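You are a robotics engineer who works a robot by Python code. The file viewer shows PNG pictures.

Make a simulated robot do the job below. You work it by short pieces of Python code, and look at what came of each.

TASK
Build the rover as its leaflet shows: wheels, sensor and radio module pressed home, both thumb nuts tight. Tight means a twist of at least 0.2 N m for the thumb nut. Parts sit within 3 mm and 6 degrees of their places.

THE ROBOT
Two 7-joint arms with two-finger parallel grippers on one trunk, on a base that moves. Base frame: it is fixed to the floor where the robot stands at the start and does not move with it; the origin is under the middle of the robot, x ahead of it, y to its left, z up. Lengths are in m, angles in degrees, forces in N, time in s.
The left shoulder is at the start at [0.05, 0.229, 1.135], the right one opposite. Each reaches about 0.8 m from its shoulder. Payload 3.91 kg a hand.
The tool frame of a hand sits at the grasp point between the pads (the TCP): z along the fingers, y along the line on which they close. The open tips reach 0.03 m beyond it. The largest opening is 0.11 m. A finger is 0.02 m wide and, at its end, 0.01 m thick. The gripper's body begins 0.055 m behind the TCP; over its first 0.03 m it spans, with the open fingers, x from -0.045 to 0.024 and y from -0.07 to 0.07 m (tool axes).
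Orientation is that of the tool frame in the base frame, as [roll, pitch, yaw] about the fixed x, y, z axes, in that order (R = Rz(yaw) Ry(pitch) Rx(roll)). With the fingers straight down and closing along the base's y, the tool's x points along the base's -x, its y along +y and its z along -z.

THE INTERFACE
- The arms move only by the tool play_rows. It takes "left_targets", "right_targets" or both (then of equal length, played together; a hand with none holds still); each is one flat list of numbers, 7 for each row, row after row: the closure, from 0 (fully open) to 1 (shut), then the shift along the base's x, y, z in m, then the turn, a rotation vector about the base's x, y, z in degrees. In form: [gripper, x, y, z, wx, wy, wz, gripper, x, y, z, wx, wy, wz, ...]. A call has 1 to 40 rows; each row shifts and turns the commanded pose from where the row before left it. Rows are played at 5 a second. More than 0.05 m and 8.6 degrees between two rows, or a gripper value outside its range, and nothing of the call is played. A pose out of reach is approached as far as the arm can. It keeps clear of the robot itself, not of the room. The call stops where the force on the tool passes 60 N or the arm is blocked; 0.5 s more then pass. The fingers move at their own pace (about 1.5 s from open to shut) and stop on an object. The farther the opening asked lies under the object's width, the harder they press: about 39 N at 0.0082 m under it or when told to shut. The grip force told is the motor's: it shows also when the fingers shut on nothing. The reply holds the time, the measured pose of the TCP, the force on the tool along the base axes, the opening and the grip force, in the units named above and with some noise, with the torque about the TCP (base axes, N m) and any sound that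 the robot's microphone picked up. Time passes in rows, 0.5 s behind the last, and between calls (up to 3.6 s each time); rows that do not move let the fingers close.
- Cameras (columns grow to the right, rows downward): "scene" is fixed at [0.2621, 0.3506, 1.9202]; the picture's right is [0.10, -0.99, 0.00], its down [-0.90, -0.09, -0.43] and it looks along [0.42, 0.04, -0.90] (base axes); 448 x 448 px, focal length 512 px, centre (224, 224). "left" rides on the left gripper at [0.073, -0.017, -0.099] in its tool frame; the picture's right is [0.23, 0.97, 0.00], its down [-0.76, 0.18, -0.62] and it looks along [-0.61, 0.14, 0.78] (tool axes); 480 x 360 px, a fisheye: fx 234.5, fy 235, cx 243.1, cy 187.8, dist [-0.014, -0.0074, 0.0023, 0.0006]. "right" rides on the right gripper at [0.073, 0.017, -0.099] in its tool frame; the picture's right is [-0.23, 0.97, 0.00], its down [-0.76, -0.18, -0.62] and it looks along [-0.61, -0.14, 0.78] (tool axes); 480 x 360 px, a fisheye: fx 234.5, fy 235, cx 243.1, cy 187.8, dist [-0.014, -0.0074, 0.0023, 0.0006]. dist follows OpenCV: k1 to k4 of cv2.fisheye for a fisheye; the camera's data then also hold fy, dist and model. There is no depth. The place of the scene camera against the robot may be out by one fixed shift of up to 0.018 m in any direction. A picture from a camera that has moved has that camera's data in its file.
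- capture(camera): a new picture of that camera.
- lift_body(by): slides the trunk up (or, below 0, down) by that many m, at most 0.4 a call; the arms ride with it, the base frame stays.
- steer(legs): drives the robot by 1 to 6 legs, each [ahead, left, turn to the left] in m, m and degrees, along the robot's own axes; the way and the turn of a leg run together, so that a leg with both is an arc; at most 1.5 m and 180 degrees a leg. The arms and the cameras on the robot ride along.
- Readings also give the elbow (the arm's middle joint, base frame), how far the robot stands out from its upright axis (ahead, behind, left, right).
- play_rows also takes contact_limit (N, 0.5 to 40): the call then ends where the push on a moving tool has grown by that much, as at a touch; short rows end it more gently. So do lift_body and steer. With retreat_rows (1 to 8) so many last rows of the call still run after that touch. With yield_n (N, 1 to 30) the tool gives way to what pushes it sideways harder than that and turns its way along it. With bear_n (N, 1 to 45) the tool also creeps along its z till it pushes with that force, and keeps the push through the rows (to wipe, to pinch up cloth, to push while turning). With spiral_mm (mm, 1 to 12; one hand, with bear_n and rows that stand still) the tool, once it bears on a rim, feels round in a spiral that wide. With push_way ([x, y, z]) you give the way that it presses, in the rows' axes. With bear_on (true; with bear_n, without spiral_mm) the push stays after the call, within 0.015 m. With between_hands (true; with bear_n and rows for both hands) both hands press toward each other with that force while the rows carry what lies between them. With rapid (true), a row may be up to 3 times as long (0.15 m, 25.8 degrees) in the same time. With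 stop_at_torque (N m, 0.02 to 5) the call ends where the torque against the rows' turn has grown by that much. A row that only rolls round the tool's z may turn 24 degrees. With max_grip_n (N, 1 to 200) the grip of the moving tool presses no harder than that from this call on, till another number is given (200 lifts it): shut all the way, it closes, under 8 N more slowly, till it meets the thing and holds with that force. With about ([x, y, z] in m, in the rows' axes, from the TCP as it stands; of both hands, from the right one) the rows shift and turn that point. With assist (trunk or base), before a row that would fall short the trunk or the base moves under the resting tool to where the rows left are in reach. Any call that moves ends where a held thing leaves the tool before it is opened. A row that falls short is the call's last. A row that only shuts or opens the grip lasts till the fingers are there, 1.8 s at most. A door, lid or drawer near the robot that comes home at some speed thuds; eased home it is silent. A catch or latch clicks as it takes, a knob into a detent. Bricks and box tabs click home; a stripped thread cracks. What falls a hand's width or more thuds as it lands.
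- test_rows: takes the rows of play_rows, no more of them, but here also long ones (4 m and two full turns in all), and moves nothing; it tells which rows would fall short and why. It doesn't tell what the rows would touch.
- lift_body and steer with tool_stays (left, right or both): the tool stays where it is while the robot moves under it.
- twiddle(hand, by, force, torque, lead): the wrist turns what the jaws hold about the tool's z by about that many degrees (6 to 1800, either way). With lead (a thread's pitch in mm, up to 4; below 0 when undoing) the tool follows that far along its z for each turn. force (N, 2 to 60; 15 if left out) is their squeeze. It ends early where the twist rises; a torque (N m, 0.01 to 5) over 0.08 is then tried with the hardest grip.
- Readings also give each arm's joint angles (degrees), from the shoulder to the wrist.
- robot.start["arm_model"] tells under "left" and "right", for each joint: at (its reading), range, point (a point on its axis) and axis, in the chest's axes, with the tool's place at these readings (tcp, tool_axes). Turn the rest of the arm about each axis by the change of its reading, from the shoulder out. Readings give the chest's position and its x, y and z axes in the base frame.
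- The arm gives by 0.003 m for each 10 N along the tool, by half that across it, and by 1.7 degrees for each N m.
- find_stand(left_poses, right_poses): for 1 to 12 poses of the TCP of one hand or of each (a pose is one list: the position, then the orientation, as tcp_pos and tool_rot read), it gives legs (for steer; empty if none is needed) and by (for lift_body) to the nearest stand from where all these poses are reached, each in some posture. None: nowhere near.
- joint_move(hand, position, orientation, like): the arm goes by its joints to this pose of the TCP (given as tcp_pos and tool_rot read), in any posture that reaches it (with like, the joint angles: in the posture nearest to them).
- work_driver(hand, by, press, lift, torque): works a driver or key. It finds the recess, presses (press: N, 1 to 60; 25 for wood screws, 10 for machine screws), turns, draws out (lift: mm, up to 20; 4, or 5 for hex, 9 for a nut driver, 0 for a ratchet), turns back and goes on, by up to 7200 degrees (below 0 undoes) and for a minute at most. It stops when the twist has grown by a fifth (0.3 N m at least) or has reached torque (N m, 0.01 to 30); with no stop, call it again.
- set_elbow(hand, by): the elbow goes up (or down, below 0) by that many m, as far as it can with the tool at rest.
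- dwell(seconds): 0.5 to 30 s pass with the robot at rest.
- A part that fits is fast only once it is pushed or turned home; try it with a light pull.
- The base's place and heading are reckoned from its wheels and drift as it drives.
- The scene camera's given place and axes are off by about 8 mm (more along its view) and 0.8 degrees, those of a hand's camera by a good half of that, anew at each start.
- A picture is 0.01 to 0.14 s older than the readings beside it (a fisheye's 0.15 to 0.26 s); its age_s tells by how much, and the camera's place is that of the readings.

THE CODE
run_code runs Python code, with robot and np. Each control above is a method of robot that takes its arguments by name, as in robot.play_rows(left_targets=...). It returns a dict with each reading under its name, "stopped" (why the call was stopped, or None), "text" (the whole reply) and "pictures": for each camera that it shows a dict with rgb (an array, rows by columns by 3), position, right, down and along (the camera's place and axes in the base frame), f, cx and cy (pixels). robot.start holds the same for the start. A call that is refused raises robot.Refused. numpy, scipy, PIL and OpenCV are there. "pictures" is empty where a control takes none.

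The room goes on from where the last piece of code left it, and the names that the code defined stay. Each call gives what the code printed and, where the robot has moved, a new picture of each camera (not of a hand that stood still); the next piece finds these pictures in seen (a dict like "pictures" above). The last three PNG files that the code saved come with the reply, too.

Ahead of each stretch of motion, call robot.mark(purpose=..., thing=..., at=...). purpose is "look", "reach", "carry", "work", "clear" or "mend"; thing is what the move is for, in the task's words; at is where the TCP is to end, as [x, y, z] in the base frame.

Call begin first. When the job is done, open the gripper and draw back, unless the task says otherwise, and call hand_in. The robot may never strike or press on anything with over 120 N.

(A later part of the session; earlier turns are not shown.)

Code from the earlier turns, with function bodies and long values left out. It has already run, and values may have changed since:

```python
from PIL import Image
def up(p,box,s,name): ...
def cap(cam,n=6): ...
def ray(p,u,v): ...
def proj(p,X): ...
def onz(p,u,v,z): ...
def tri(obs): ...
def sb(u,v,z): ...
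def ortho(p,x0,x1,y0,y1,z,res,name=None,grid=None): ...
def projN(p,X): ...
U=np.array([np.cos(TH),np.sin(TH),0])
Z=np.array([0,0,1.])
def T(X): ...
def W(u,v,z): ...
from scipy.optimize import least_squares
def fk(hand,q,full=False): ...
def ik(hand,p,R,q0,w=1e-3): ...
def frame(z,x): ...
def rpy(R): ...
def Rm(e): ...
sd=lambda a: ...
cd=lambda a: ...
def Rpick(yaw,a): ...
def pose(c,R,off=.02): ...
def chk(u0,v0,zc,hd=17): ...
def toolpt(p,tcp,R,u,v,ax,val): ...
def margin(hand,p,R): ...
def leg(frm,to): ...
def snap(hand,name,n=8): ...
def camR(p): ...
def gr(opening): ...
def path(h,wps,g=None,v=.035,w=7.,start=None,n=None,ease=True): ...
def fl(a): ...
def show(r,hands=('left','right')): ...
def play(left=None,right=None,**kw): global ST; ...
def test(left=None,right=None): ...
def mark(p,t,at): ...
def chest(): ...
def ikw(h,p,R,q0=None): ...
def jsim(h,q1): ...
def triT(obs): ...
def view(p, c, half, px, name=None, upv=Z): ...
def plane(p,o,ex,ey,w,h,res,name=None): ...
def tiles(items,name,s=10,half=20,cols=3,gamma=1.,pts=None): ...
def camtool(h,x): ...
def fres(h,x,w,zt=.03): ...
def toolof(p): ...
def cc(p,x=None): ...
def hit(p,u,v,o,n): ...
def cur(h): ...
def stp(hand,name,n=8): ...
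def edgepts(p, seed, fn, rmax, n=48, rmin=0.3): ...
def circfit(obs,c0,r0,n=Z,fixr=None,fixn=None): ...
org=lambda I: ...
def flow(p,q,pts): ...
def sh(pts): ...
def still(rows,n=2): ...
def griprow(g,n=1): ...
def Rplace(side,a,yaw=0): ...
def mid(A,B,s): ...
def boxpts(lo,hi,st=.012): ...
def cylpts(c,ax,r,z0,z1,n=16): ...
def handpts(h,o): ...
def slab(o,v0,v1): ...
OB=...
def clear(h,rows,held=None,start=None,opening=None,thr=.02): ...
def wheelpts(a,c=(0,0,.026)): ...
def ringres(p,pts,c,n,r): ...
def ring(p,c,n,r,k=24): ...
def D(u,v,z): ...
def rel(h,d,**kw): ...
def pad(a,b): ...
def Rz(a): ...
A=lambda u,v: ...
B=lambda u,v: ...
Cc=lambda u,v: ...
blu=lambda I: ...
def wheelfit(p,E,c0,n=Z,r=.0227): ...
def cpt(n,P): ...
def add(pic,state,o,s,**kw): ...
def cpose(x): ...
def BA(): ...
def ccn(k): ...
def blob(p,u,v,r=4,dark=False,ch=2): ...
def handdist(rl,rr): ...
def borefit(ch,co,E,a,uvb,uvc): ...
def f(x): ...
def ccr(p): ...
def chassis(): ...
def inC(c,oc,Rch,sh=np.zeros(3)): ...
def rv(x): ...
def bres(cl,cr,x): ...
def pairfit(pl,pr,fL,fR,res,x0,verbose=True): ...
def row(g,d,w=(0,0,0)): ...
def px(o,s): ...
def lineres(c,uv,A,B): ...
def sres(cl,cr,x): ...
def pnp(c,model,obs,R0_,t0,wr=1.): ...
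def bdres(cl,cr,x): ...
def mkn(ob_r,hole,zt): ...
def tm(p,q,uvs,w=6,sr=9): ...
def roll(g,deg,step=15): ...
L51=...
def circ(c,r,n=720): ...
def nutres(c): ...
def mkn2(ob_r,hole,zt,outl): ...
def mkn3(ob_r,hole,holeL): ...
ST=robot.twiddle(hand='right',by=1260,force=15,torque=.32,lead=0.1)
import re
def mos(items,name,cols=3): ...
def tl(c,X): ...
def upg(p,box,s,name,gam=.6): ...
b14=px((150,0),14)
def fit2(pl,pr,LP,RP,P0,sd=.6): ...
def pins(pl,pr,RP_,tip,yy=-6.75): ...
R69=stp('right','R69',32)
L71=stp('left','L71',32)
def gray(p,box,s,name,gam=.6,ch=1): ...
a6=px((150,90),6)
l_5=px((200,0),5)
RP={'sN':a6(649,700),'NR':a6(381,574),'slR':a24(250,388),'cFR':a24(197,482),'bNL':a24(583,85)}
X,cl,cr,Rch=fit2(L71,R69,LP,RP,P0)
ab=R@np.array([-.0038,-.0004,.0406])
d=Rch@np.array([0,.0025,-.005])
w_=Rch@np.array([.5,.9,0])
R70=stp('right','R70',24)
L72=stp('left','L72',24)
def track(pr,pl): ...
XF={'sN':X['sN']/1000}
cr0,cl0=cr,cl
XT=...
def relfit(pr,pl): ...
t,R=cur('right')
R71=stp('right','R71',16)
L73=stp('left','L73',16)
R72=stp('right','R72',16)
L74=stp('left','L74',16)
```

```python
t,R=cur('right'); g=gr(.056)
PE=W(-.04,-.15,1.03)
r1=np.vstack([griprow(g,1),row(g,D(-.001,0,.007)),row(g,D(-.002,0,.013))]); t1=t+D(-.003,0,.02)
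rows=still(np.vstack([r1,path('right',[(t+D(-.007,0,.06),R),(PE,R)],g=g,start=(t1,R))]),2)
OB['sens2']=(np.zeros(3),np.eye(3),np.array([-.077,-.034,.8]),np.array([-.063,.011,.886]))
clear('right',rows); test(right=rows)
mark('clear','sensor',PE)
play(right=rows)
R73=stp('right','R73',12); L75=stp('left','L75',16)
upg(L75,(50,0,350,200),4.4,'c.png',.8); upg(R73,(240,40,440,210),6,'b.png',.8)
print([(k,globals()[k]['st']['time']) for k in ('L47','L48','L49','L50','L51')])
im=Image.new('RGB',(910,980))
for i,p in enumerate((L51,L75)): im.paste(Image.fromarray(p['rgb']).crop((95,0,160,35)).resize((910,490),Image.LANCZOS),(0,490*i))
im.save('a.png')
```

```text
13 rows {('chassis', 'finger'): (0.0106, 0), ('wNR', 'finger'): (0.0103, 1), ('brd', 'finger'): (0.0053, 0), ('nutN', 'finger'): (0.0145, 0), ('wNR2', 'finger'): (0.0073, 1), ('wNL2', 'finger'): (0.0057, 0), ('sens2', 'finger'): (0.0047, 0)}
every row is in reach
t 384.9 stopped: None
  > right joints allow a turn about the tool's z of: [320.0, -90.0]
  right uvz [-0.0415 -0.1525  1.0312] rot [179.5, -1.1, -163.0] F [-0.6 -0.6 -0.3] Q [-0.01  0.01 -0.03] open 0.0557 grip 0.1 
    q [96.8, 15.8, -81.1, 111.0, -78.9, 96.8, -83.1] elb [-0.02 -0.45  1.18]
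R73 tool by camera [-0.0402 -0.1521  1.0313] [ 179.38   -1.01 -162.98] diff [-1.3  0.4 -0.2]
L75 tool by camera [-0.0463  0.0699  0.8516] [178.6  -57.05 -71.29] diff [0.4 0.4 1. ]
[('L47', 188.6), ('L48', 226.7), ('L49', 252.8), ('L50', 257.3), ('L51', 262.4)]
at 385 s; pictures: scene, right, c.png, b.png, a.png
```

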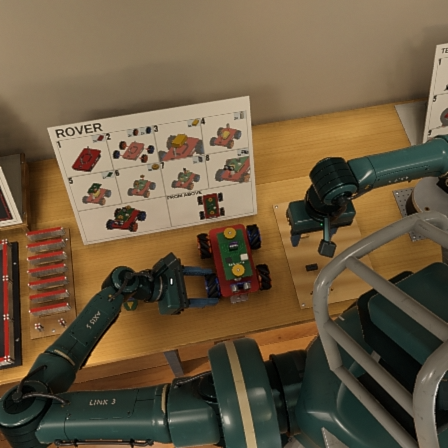

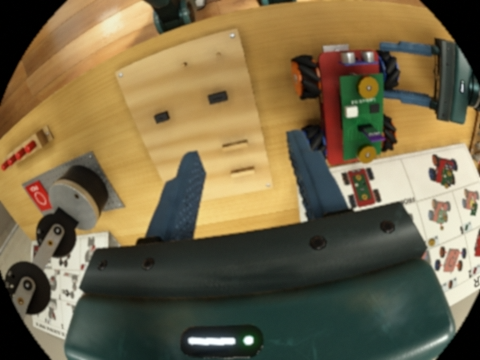

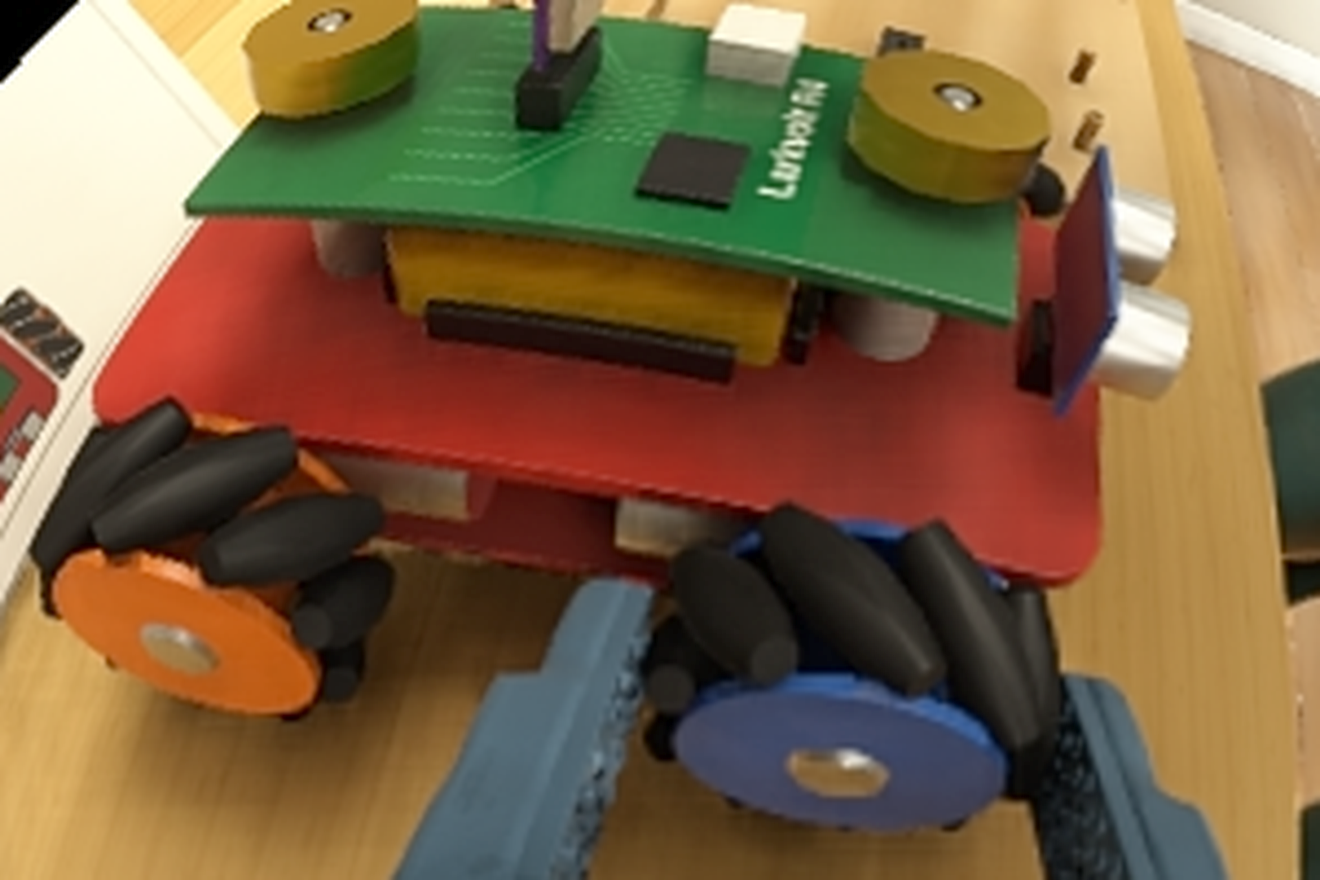

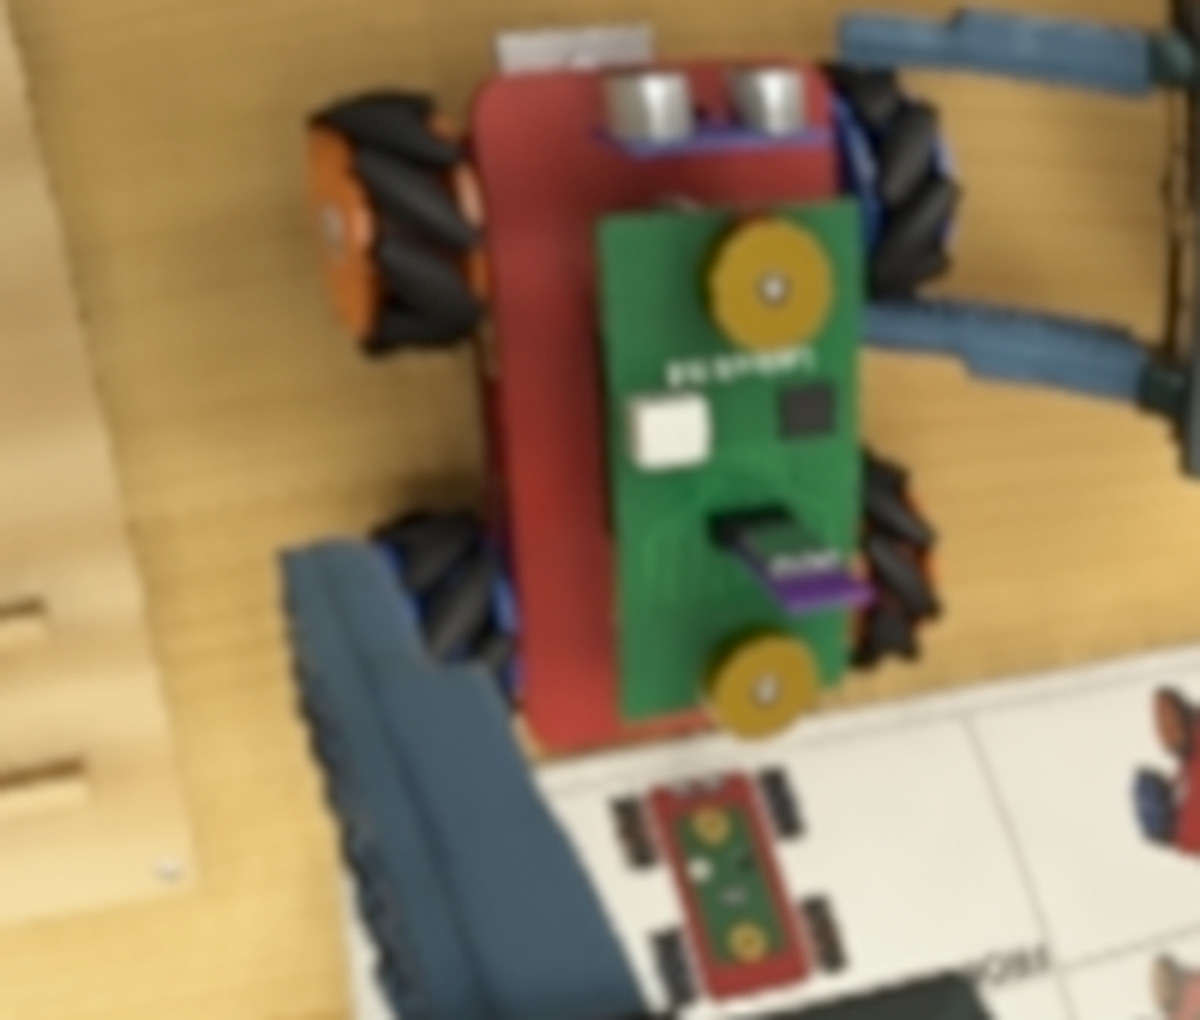

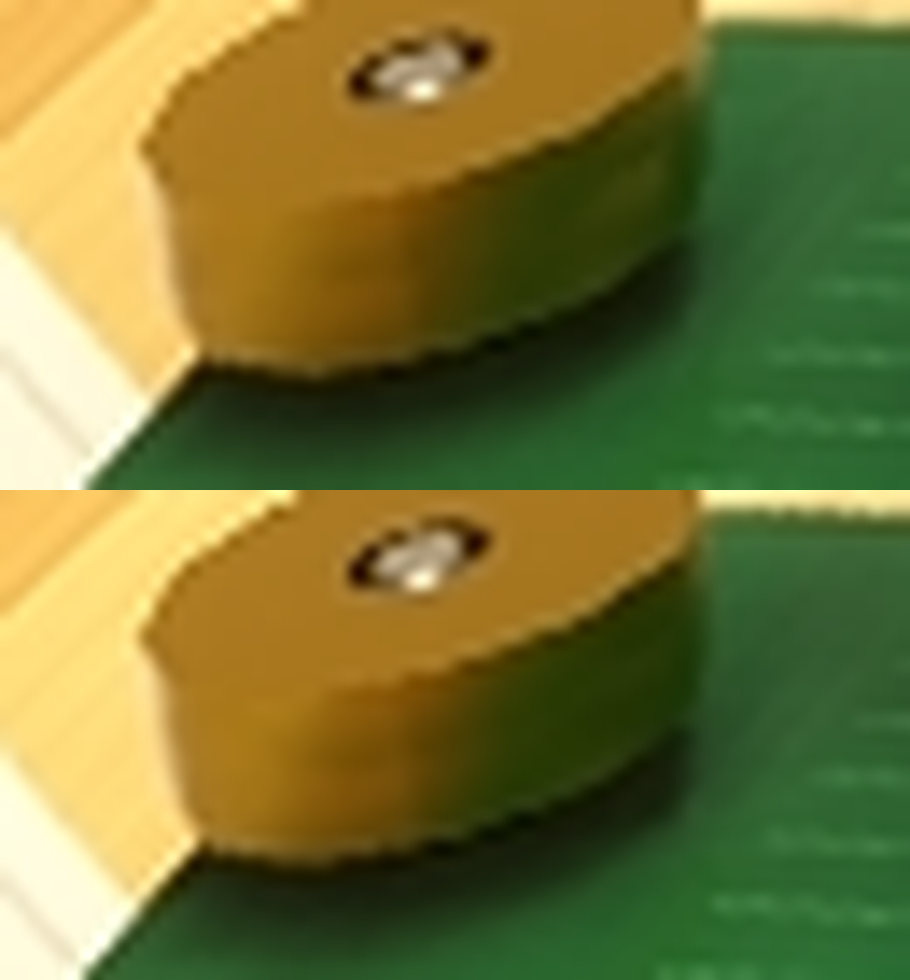

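```python
t,R=cur('left'); g=gr(.076); zl=R[:,2]
PE=t-zl*.06+Z*.10
r1=np.vstack([griprow(g,1),row(g,-zl*.006),row(g,-zl*.012)]); t1=t-zl*.018
rows=still(np.vstack([r1,path('left',[(t-zl*.045+Z*.008,R),(PE,R)],g=g,start=(t1,R),v=.03)]),2)
clear('left',rows,thr=.04); test(left=rows); print(T(PE))
for k in ('toy','rack','maze','shelf'): print(k,OB[k][0],OB[k][2],OB[k][3])
```

```text
12 rows {('table', 'finger'): (0.0253, 0), ('chassis', 'finger'): (0.0086, 0), ('batt', 'finger'): (0.0336, 0), ('brd', 'finger'): (0.0226, 0), ('wNL2', 'finger'): (0.0066, 2), ('sens2', 'finger'): (0.0288, 0)}
every row is in reach
[-0.0463  0.1203  0.9842]
toy [0. 0. 0.] [-0.045  0.205  0.8  ] [0.005 0.26  0.825]
rack [0. 0. 0.] [-0.08   0.355  0.8  ] [0.174 0.9   0.838]
maze [0.19  0.    0.853] [0.    0.446 0.   ] [0.006 0.9   0.3  ]
shelf [0. 0. 0.] [0.185 0.437 0.8  ] [0.39  0.9   0.851]
at 385 s; pictures: scene
```

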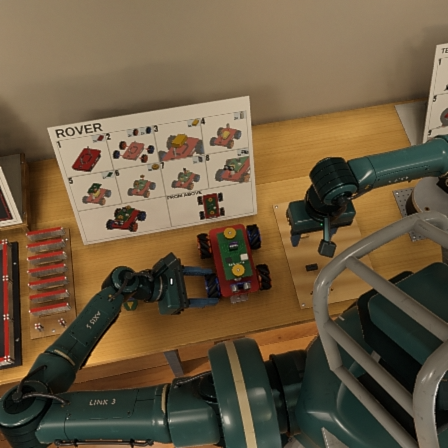

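```python
mark('clear','wheel',PE)
play(left=rows)
R74=stp('right','R74',12); L76=stp('left','L76',12); S9=snap('scene','S9',12)
upg(L76,(100,80,340,240),5,'c.png',.8); upg(R74,(240,20,440,190),6,'b.png',.8); upg(S9,(180,180,300,320),8,'a.png',.9)
ft={'n1':(368.7,88),'n2':(367.7,155),'plug':(352,112),'eye':(348,57),'radio':(376,138),'wh':(296,77)}
q=tm(R73,R74,ft,w=4,sr=5); print({k:(q[k]-ft[k]) for k in ft})
```

```text
t 387.9 stopped: None
  > left joints allow a turn about the tool's z of: [80.0, -260.0]
  left uvz [-0.0469  0.1217  0.9842] rot [178.3, -57.0, -71.2] F [ 0.1 -0.6  0.5] Q [0. 0. 0.] open 0.0767 grip 0.1 
    q [47.4, 93.5, -58.8, 116.4, -34.3, 64.5, -85.9] elb [-0.32  0.38  1.15]
R74 tool by camera [-0.0402 -0.1519  1.0314] [ 179.45   -0.98 -163.03] diff [-1.4  0.4 -0.2]
L76 tool by camera [-0.0468  0.1221  0.9838] [178.47 -56.92 -71.16] diff [-0.5 -0.  -0.1]
weak plug 0.8791103363037109
weak wh 0.8160317540168762
{'n1': array([ 0.5 , -0.25]), 'n2': array([0.5, 0. ]), 'plug': array([ 0.75, -0.25]), 'eye': array([ 0.25, -0.25]), 'radio': array([ 0.5 , -0.25]), 'wh': array([ 0.25, -0.5 ])}
at 388 s; pictures: scene, left, c.png, b.png, a.png
```

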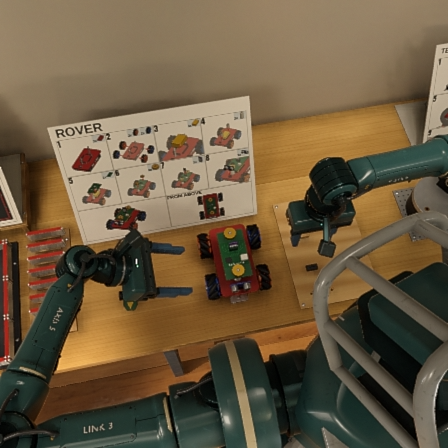

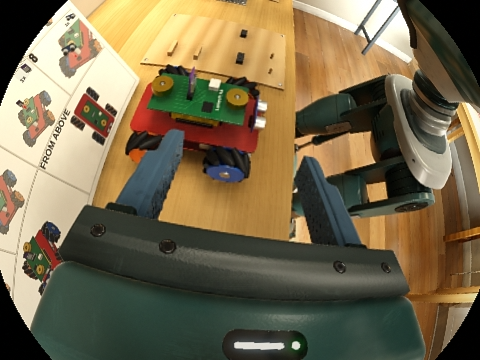

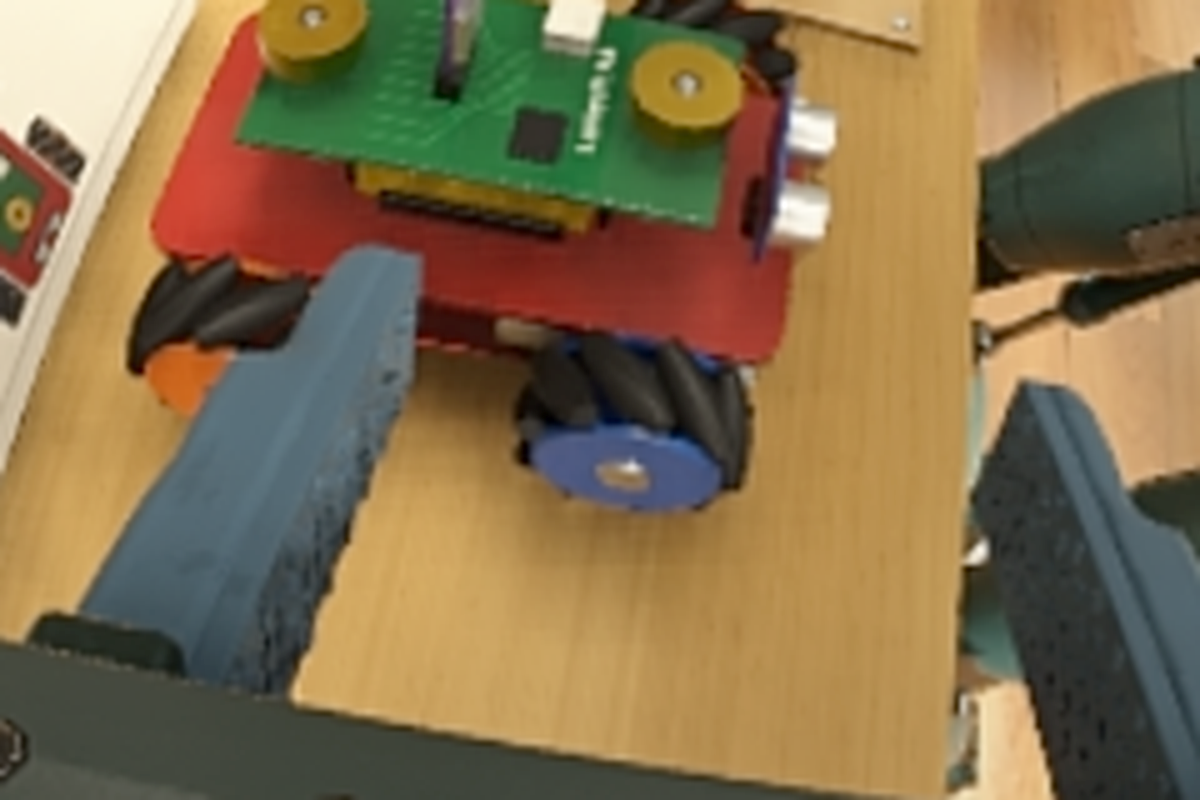

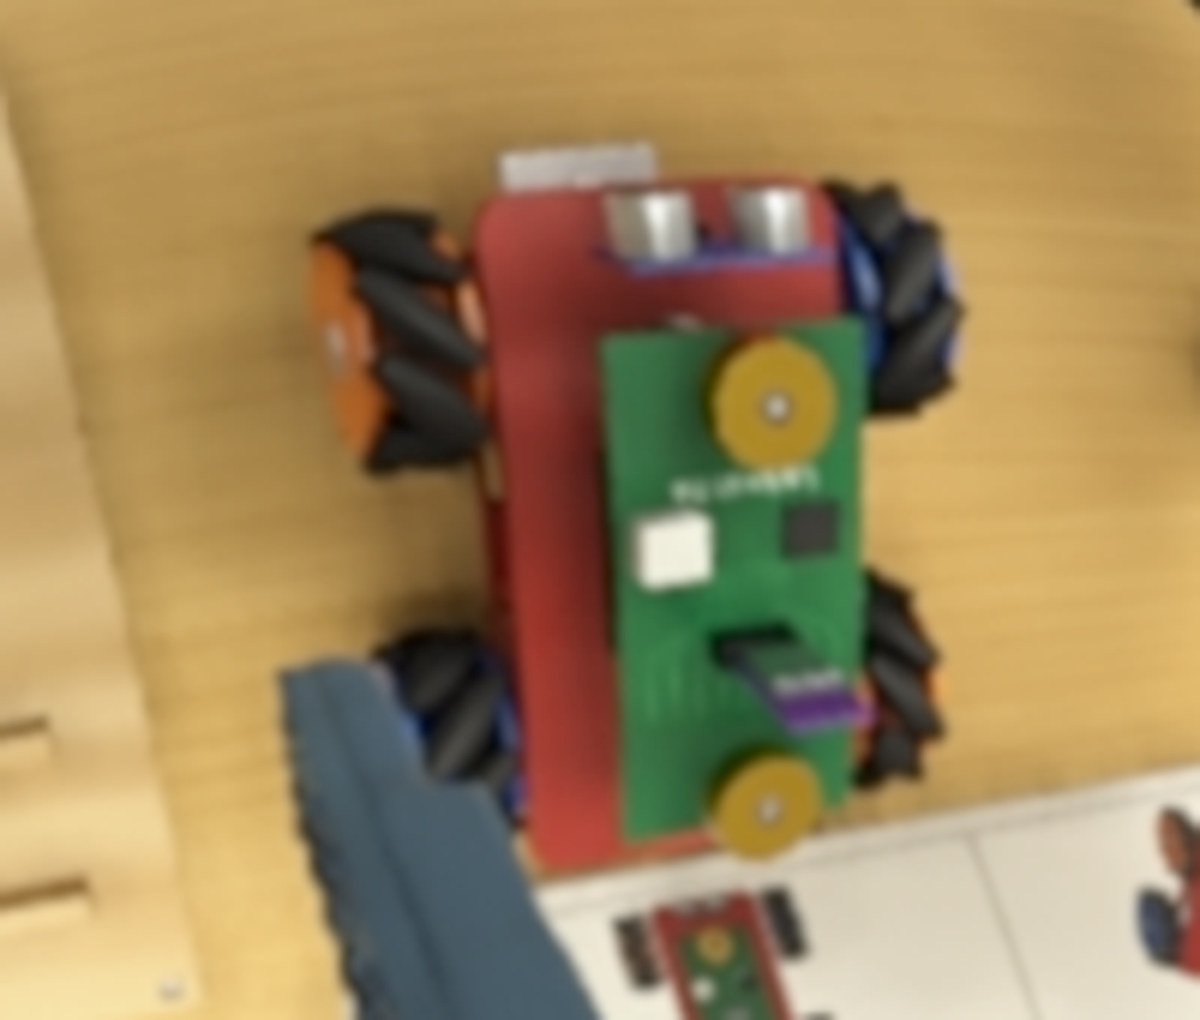

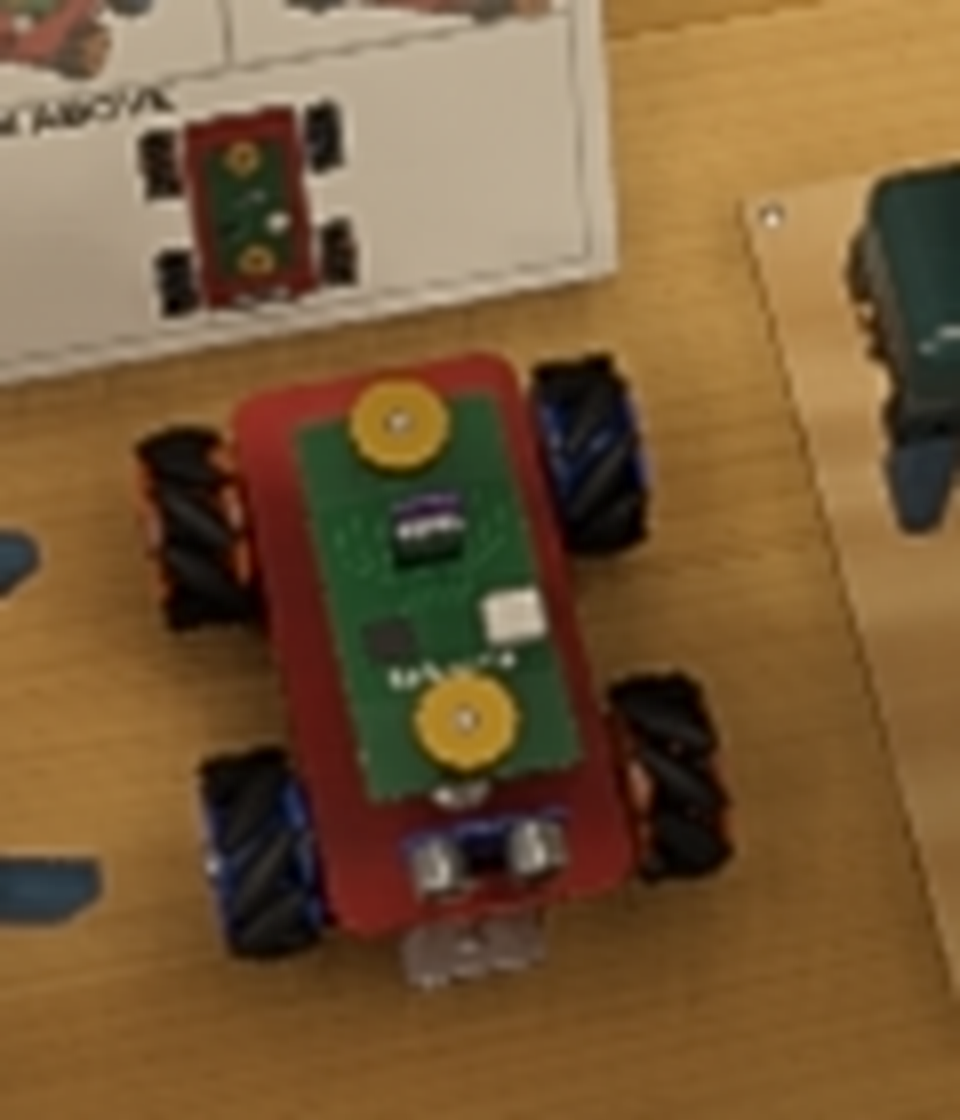

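```python
Ss=sorted([k for k in globals() if re.fullmatch(r'S\d+',k) and isinstance(globals()[k],dict) and 'position' in globals()[k]],key=lambda s:int(s[1:]))
print([(k,np.round(globals()[k]['position'],3).tolist()) for k in Ss])
k0=[k for k in Ss if np.linalg.norm(np.array(globals()[k]['position'])-np.array(S9['position']))<.02][0]; print(k0)
Image.fromarray(np.hstack([globals()[k0]['rgb'],S9['rgb']])).resize((1612,806),Image.LANCZOS).save('a.png')
u44=px((50,0),4.4)
A_,B_=[hit(cl0,*u44(*uv),np.array([0,.022,0]),np.array([0,1.,0]))*1000 for uv in [(1114,322),(1059,411)]]; print('sensor left edge',A_.round(1),B_.round(1),np.degrees(np.arctan2(A_[0]-B_[0],A_[2]-B_[2])).round(1))
A_,B_=[hit(cl0,*b14(*uv),np.array([0,.0086,0]),np.array([0,1.,0]))*1000 for uv in [(320,2),(314,222)]]; print('radio left edge',A_.round(1),B_.round(1),np.degrees(np.arctan2(A_[0]-B_[0],A_[2]-B_[2])).round(1))
```

```text
[('S0', [0.262, 0.351, 1.92]), ('S1', [0.262, 0.351, 1.92]), ('S2', [0.262, 0.351, 1.92]), ('S9', [0.262, 0.351, 1.92])]
S0
sensor left edge [-69.8  22.   30.8] [-69.2  22.   12. ] -2.0
radio left edge [ 8.9  8.6 53.5] [ 9.   8.6 42.7] -0.6
at 388 s; pictures: a.png
```

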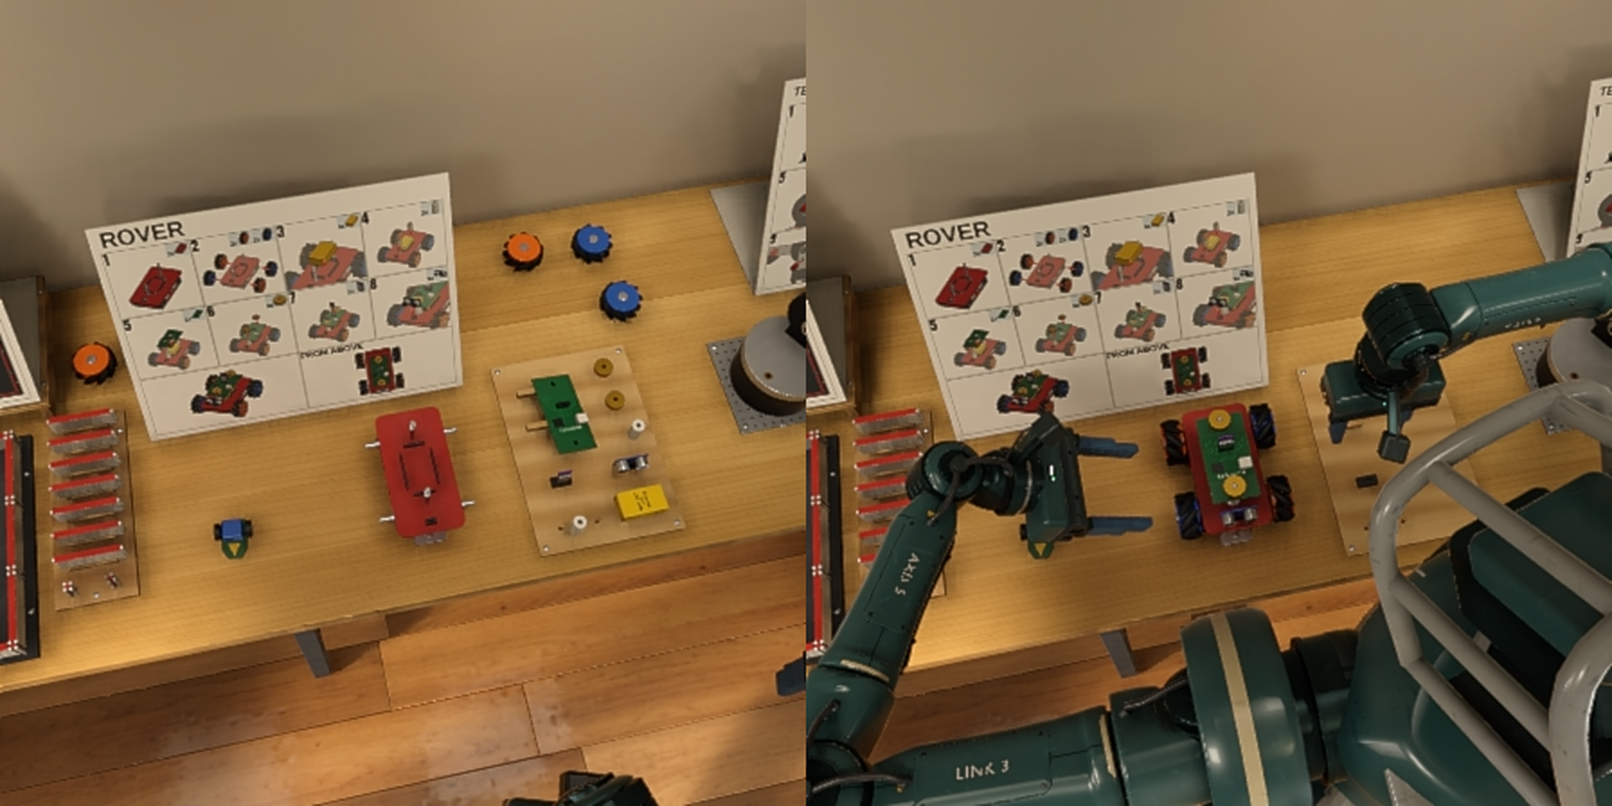

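Request:
hand_in()

```text
Handed in.
```

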